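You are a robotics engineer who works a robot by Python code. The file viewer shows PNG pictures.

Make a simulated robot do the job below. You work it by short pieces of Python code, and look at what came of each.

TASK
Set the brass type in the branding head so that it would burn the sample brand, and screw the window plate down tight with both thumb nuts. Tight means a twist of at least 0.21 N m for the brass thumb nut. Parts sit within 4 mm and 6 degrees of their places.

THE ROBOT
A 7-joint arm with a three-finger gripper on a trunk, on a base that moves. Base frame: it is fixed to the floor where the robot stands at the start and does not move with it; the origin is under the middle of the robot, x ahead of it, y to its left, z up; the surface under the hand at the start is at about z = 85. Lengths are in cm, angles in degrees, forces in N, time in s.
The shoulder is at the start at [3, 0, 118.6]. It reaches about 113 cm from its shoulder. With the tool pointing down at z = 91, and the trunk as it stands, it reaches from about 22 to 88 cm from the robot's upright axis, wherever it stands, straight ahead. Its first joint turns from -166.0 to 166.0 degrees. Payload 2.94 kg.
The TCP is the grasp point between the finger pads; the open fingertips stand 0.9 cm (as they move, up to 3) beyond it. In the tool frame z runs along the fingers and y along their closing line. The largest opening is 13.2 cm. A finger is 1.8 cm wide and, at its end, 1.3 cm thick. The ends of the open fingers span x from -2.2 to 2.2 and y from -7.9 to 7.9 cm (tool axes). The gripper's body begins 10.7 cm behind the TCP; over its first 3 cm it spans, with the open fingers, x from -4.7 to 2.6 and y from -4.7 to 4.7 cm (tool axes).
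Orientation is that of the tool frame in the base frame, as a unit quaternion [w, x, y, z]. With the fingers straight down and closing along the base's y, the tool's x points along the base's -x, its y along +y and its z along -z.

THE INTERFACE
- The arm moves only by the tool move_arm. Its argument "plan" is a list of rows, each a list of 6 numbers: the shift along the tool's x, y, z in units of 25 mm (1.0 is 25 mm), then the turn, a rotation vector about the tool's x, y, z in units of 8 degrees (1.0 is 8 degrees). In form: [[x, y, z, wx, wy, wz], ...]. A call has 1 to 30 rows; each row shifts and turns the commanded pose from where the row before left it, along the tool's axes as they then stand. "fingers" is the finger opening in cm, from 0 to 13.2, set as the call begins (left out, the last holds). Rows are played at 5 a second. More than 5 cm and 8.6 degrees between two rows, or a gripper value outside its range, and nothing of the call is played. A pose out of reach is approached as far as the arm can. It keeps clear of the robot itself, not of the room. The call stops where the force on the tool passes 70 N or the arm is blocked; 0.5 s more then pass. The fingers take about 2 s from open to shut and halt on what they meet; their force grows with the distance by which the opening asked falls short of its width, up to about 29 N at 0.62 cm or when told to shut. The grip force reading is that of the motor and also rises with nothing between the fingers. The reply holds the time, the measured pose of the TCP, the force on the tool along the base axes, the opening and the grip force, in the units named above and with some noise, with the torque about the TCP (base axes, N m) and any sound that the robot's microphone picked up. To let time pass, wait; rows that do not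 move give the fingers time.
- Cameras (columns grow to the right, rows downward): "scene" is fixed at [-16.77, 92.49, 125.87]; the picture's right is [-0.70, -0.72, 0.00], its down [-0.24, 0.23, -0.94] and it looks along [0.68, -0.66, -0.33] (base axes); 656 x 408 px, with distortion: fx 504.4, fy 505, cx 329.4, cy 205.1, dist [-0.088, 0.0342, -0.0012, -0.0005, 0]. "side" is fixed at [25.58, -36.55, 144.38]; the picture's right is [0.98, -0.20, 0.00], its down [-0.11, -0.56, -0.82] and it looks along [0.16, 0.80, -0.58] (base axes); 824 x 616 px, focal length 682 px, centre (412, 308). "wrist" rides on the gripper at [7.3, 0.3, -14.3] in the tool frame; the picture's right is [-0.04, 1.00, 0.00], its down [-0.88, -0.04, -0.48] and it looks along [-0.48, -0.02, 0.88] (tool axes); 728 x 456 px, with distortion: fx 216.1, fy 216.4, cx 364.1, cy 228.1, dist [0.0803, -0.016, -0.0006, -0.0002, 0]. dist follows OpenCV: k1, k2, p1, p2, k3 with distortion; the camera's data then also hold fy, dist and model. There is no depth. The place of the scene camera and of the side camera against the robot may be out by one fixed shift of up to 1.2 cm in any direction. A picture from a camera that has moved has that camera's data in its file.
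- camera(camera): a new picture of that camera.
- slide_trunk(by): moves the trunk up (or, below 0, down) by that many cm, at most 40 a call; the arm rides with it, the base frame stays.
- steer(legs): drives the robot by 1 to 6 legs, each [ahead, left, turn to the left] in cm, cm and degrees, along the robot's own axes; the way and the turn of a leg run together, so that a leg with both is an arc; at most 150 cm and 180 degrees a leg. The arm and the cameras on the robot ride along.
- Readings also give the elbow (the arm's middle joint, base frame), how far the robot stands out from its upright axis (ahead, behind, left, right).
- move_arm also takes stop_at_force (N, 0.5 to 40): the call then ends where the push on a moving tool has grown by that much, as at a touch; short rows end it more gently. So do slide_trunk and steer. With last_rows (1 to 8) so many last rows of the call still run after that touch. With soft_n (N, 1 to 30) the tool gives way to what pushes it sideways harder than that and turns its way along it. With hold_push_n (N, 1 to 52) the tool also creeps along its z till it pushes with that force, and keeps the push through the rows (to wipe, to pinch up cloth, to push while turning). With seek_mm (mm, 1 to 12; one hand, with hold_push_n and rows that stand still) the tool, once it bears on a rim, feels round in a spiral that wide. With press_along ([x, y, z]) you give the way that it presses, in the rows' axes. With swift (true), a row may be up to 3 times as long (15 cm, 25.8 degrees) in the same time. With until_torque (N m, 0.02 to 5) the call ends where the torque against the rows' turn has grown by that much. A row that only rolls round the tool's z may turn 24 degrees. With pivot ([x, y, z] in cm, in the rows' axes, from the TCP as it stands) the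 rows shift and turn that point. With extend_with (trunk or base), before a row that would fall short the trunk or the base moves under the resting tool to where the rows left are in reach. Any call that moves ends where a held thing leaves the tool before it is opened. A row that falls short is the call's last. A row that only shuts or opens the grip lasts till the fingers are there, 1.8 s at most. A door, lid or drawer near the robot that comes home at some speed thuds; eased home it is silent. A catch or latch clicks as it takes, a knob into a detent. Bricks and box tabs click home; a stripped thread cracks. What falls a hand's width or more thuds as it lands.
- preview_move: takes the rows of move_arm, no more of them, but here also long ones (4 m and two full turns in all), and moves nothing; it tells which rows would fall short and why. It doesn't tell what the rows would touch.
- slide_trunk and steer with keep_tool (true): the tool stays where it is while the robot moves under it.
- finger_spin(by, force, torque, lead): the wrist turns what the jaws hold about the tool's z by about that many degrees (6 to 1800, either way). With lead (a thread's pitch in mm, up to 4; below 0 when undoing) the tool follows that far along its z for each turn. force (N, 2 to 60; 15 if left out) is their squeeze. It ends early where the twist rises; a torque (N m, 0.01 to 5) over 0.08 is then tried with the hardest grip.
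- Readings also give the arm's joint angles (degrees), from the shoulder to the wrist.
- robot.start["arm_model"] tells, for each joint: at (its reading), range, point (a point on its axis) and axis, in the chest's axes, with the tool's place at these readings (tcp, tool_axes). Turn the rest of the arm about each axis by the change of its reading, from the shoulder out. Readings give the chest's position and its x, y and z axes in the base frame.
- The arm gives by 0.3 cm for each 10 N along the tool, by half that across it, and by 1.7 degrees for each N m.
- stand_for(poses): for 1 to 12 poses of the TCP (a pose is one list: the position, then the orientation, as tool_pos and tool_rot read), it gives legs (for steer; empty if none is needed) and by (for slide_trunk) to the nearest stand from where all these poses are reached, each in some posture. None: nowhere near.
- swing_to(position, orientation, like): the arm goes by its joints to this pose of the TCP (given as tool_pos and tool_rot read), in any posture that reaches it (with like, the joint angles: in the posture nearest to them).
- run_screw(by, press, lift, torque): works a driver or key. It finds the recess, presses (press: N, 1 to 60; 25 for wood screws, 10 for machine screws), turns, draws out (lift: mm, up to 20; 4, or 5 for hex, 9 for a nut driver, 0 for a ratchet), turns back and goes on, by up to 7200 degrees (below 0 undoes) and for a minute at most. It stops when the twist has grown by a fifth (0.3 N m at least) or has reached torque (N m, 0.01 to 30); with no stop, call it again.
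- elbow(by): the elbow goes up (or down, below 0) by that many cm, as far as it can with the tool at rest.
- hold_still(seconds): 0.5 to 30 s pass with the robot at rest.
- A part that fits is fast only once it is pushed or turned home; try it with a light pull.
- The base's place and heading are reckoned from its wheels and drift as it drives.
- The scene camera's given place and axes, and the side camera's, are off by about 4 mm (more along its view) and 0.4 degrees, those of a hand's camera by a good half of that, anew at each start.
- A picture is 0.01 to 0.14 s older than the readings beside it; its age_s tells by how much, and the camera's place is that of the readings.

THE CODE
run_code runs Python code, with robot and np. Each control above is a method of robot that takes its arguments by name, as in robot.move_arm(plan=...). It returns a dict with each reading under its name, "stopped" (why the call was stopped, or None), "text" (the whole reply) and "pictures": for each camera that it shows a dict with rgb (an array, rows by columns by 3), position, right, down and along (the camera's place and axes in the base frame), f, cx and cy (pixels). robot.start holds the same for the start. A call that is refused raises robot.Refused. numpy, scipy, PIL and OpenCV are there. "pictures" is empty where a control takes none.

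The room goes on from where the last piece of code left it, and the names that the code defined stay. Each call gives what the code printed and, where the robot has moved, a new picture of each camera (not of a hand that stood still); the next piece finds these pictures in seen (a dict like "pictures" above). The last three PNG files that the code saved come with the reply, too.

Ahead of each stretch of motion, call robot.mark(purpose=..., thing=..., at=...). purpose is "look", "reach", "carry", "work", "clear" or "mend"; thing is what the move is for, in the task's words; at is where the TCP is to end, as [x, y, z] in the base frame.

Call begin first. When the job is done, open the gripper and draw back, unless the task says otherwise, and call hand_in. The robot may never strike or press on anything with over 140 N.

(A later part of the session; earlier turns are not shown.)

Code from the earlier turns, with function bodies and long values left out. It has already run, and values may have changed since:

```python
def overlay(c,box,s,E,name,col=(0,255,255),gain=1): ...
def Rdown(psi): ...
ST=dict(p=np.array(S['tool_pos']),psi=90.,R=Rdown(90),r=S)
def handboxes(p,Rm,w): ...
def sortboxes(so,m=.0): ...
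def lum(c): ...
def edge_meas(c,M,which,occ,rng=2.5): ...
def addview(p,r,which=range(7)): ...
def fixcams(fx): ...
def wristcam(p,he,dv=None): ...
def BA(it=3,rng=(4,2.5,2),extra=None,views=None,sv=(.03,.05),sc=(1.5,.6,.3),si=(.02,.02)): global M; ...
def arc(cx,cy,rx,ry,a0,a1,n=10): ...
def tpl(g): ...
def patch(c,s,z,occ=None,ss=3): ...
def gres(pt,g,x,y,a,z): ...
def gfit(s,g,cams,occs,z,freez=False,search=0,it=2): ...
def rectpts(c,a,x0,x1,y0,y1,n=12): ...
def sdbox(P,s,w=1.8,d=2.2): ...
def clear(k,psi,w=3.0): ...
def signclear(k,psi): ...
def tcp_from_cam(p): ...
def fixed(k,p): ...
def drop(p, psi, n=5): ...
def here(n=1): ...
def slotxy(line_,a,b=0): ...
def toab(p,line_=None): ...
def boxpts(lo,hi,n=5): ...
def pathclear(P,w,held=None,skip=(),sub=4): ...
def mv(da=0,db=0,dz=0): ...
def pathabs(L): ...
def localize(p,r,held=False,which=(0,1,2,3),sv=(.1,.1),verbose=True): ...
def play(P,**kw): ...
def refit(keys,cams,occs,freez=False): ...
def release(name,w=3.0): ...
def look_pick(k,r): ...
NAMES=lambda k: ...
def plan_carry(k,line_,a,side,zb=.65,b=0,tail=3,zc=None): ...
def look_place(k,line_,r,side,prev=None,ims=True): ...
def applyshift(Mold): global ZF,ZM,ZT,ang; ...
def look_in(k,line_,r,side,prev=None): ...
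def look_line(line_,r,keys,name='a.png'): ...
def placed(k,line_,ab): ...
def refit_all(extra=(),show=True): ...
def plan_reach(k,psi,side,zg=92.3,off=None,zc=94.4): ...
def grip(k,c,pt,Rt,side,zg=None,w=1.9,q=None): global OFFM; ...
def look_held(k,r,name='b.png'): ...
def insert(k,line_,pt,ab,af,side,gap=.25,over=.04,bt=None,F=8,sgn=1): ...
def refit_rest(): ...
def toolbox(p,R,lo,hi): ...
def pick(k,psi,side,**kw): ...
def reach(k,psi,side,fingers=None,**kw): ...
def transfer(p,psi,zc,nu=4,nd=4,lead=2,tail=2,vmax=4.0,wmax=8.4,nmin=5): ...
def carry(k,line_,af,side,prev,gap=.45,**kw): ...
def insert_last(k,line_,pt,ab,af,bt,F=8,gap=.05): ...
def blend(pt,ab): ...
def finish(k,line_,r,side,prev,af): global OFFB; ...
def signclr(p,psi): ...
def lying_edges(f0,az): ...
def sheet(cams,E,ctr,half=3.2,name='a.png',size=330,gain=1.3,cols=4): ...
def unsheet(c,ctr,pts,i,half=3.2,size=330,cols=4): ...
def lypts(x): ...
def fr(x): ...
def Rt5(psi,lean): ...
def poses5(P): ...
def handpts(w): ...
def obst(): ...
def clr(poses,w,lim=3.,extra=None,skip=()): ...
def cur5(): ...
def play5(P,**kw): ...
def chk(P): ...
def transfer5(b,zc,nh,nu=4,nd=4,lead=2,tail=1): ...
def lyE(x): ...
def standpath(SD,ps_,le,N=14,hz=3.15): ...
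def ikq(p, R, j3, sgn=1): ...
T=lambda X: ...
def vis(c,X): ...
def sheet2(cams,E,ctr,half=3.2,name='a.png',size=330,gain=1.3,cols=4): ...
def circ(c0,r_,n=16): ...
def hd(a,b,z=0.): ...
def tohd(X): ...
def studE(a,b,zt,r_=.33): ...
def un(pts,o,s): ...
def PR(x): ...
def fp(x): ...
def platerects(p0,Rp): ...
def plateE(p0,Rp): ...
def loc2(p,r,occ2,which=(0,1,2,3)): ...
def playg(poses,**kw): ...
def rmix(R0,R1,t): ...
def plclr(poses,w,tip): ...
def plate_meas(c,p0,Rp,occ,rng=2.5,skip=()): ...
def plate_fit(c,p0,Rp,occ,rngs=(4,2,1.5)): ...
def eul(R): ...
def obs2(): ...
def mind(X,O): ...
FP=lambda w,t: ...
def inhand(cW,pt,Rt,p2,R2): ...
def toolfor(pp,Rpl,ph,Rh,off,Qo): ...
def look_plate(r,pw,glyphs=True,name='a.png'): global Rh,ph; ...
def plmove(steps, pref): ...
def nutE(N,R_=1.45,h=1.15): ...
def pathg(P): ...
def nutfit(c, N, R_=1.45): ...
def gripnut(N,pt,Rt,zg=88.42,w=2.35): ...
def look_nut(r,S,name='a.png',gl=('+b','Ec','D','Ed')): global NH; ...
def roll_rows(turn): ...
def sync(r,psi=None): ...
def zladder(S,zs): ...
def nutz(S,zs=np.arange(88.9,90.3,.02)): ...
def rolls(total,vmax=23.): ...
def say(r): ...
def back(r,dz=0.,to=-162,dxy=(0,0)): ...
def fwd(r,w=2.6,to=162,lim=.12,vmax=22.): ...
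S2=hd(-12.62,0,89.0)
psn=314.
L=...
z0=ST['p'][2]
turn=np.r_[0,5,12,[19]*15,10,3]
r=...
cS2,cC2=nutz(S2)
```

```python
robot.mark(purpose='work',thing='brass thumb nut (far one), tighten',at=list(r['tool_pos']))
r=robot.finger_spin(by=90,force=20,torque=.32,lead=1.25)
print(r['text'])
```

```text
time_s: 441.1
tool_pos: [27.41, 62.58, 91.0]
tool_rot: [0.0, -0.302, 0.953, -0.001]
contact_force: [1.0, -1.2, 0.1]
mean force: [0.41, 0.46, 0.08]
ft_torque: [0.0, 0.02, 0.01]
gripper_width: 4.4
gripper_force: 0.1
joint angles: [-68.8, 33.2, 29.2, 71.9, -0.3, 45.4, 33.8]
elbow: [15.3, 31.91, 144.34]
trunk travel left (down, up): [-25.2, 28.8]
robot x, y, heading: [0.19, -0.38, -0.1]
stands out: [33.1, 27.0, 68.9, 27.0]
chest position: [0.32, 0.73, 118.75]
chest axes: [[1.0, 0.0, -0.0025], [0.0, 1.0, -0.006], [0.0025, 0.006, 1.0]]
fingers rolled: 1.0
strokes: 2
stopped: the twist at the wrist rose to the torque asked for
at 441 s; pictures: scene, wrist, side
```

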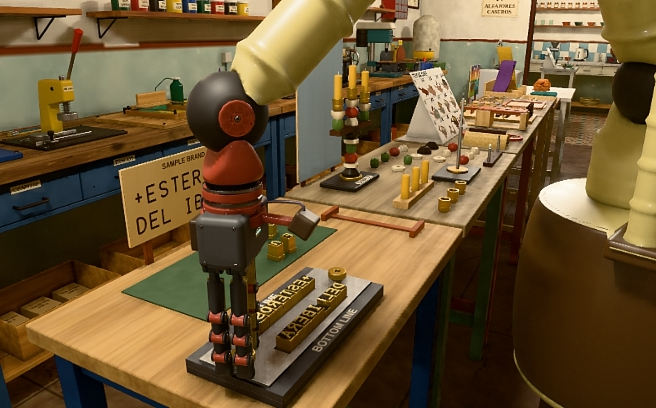

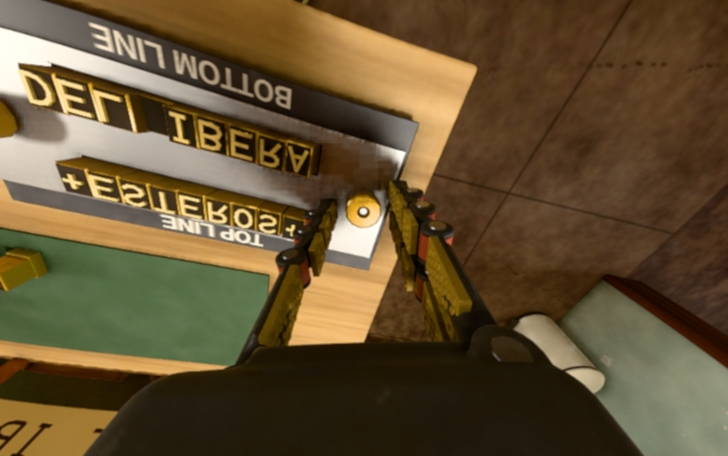

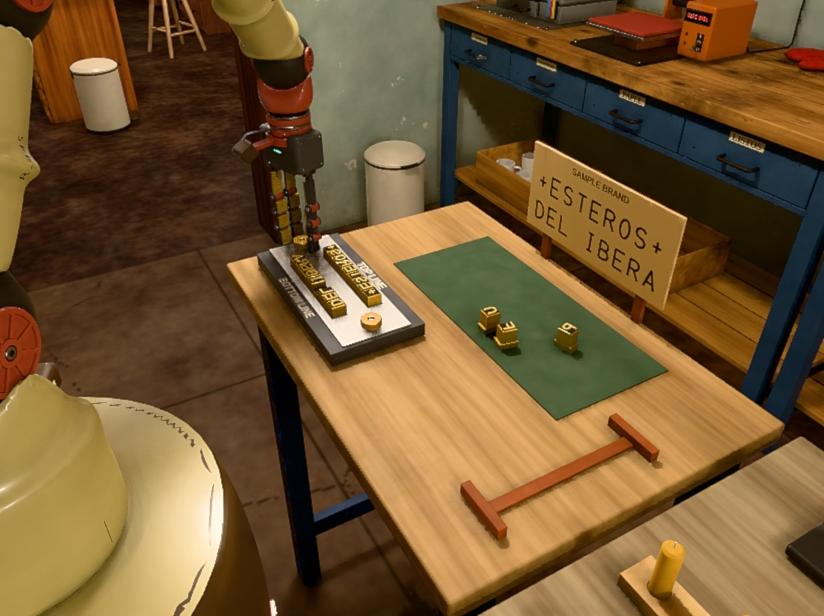

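```python
p=np.array(r['tool_pos'])
robot.mark(purpose='clear',thing='brass thumb nut (far one)',at=[float(p[0]),float(p[1]),float(p[2]+15)])
steps=[0.2,0.5,0.8,1.0,1.0,1.0,0.8,0.5,0.2]
r=robot.move_arm(plan=[[0,0,-s,0,0,0] for s in steps])
print(r['text'])
```

```text
time_s: 443.4
tool_pos: [27.53, 62.54, 106.11]
tool_rot: [0.001, -0.302, 0.953, -0.001]
contact_force: [-0.2, 0.6, 0.9]
ft_torque: [0.0, 0.0, 0.02]
gripper_width: 4.4
gripper_force: 0.1
joint angles: [-68.7, 24.6, 23.5, 72.7, -0.2, 58.8, 33.6]
elbow: [13.28, 26.93, 150.66]
joints allow a turn about the tool's z of: [130.0, -200.0]
trunk travel left (down, up): [-25.2, 28.8]
robot x, y, heading: [0.19, -0.38, -0.1]
stands out: [33.0, 27.0, 68.6, 27.0]
chest position: [0.32, 0.69, 118.75]
chest axes: [[1.0, 0.0, -0.0024], [0.0, 1.0, -0.0057], [0.0024, 0.0057, 1.0]]
at 443 s; pictures: scene, wrist, side
```

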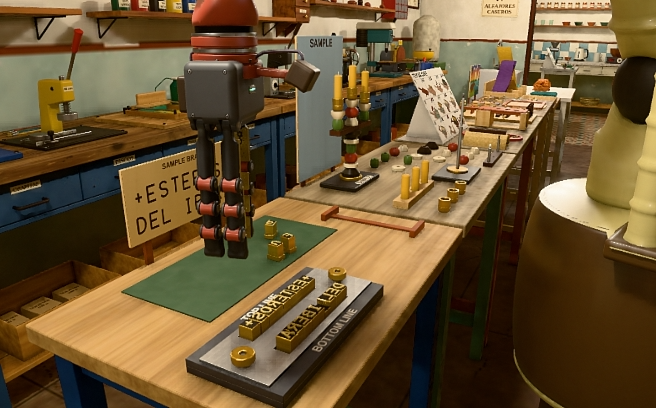

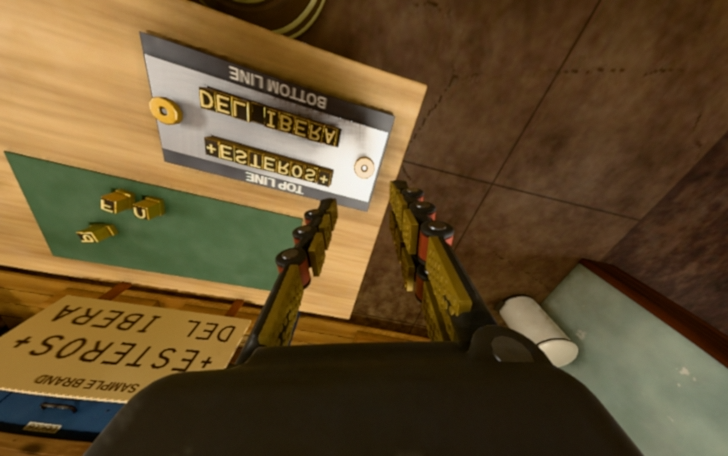

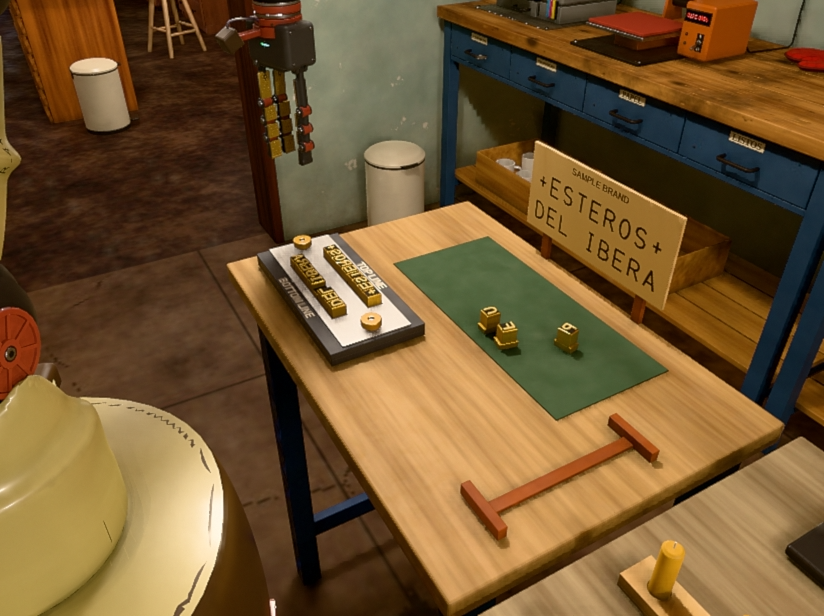

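```python
import cv2
from PIL import Image
w=robot.camera(camera='wrist')['pictures']['wrist']['rgb']
c=w[20:225,125:410]
c=cv2.resize(np.ascontiguousarray(c),None,fx=4,fy=4,interpolation=cv2.INTER_CUBIC)
Image.fromarray(np.ascontiguousarray(c[::-1])).save('final_print.png')
s=robot.camera(camera='side')['pictures']['side']['rgb']
Image.fromarray(cv2.resize(np.ascontiguousarray(s[215:380,240:440]),None,fx=5,fy=5,interpolation=cv2.INTER_CUBIC)).save('final_side.png')
s=robot.camera(camera='scene')['pictures']['scene']['rgb']
Image.fromarray(cv2.resize(np.ascontiguousarray(s[250:408,175:395]),None,fx=5,fy=5,interpolation=cv2.INTER_CUBIC)).save('final_scene.png')
```

```text
at 443 s; pictures: final_print.png, final_side.png, final_scene.png
```

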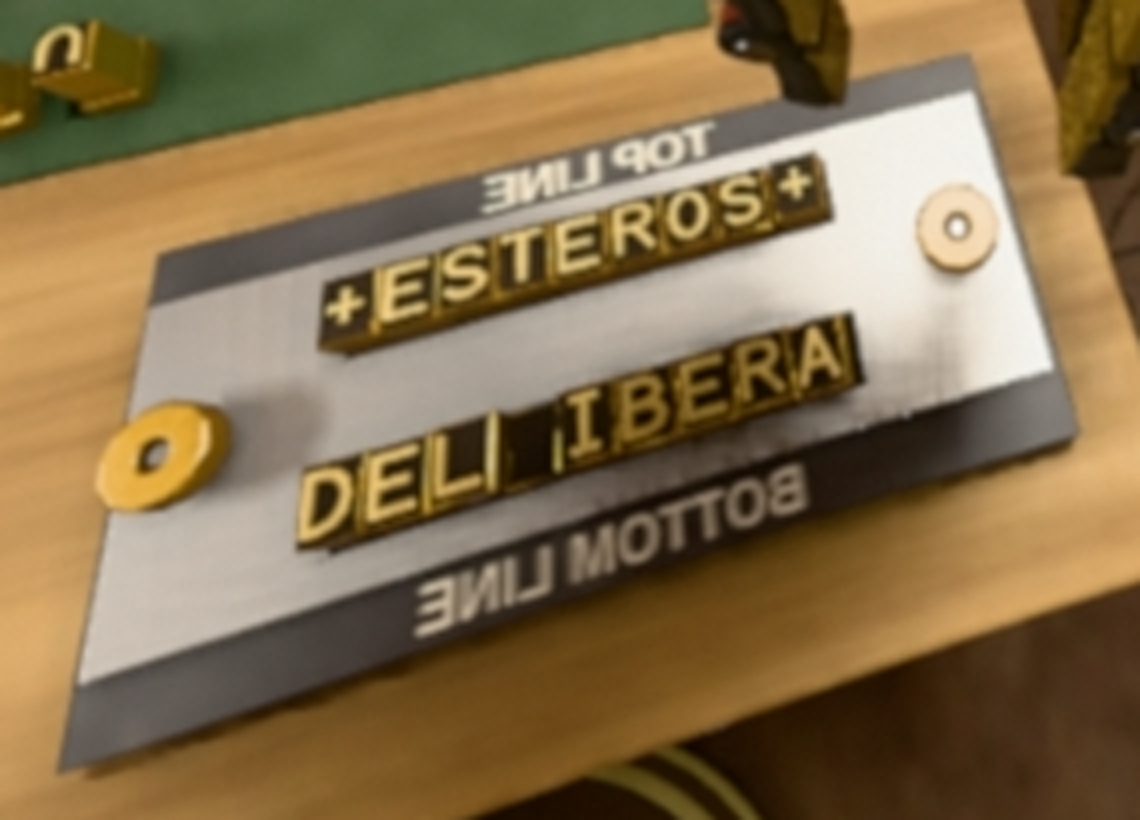

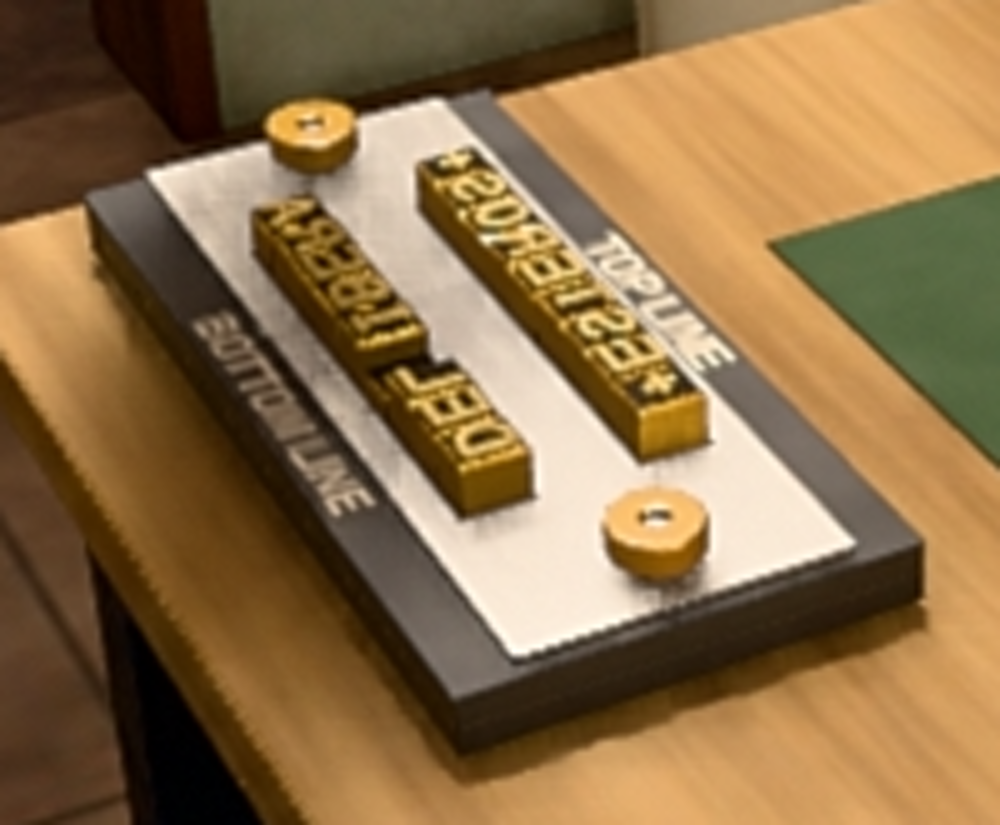

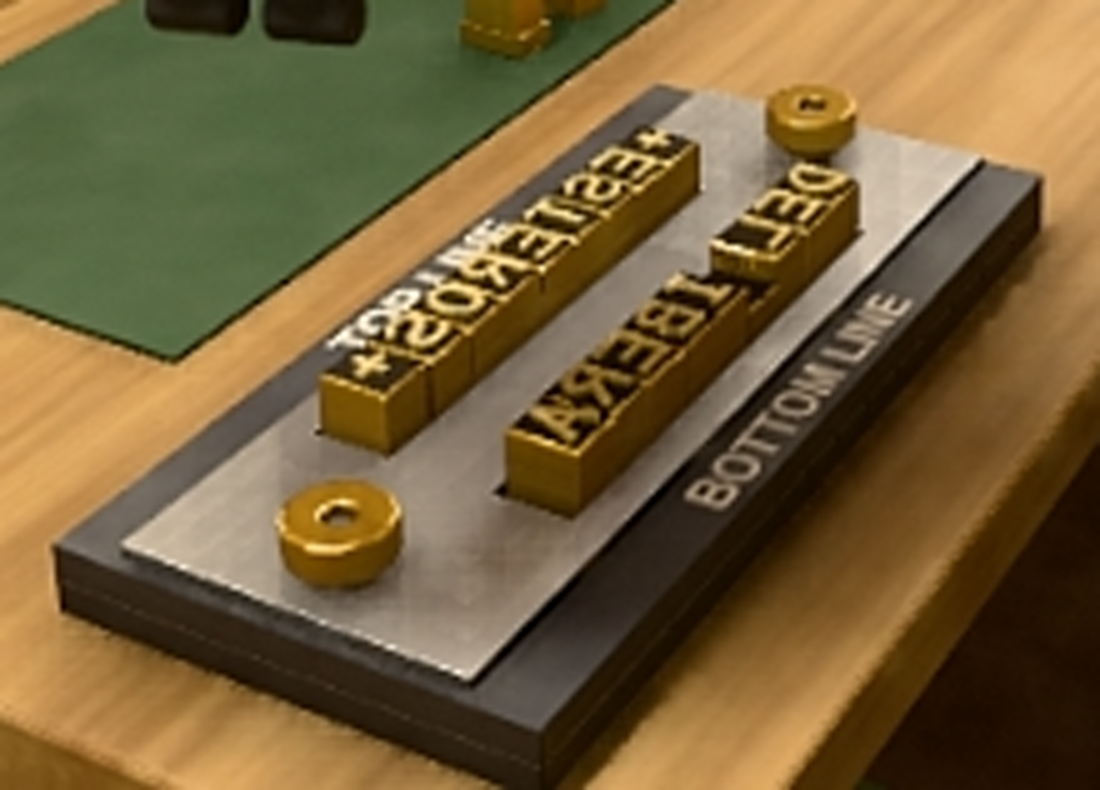

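Request:
hand_in()

```text
Handed in.
```

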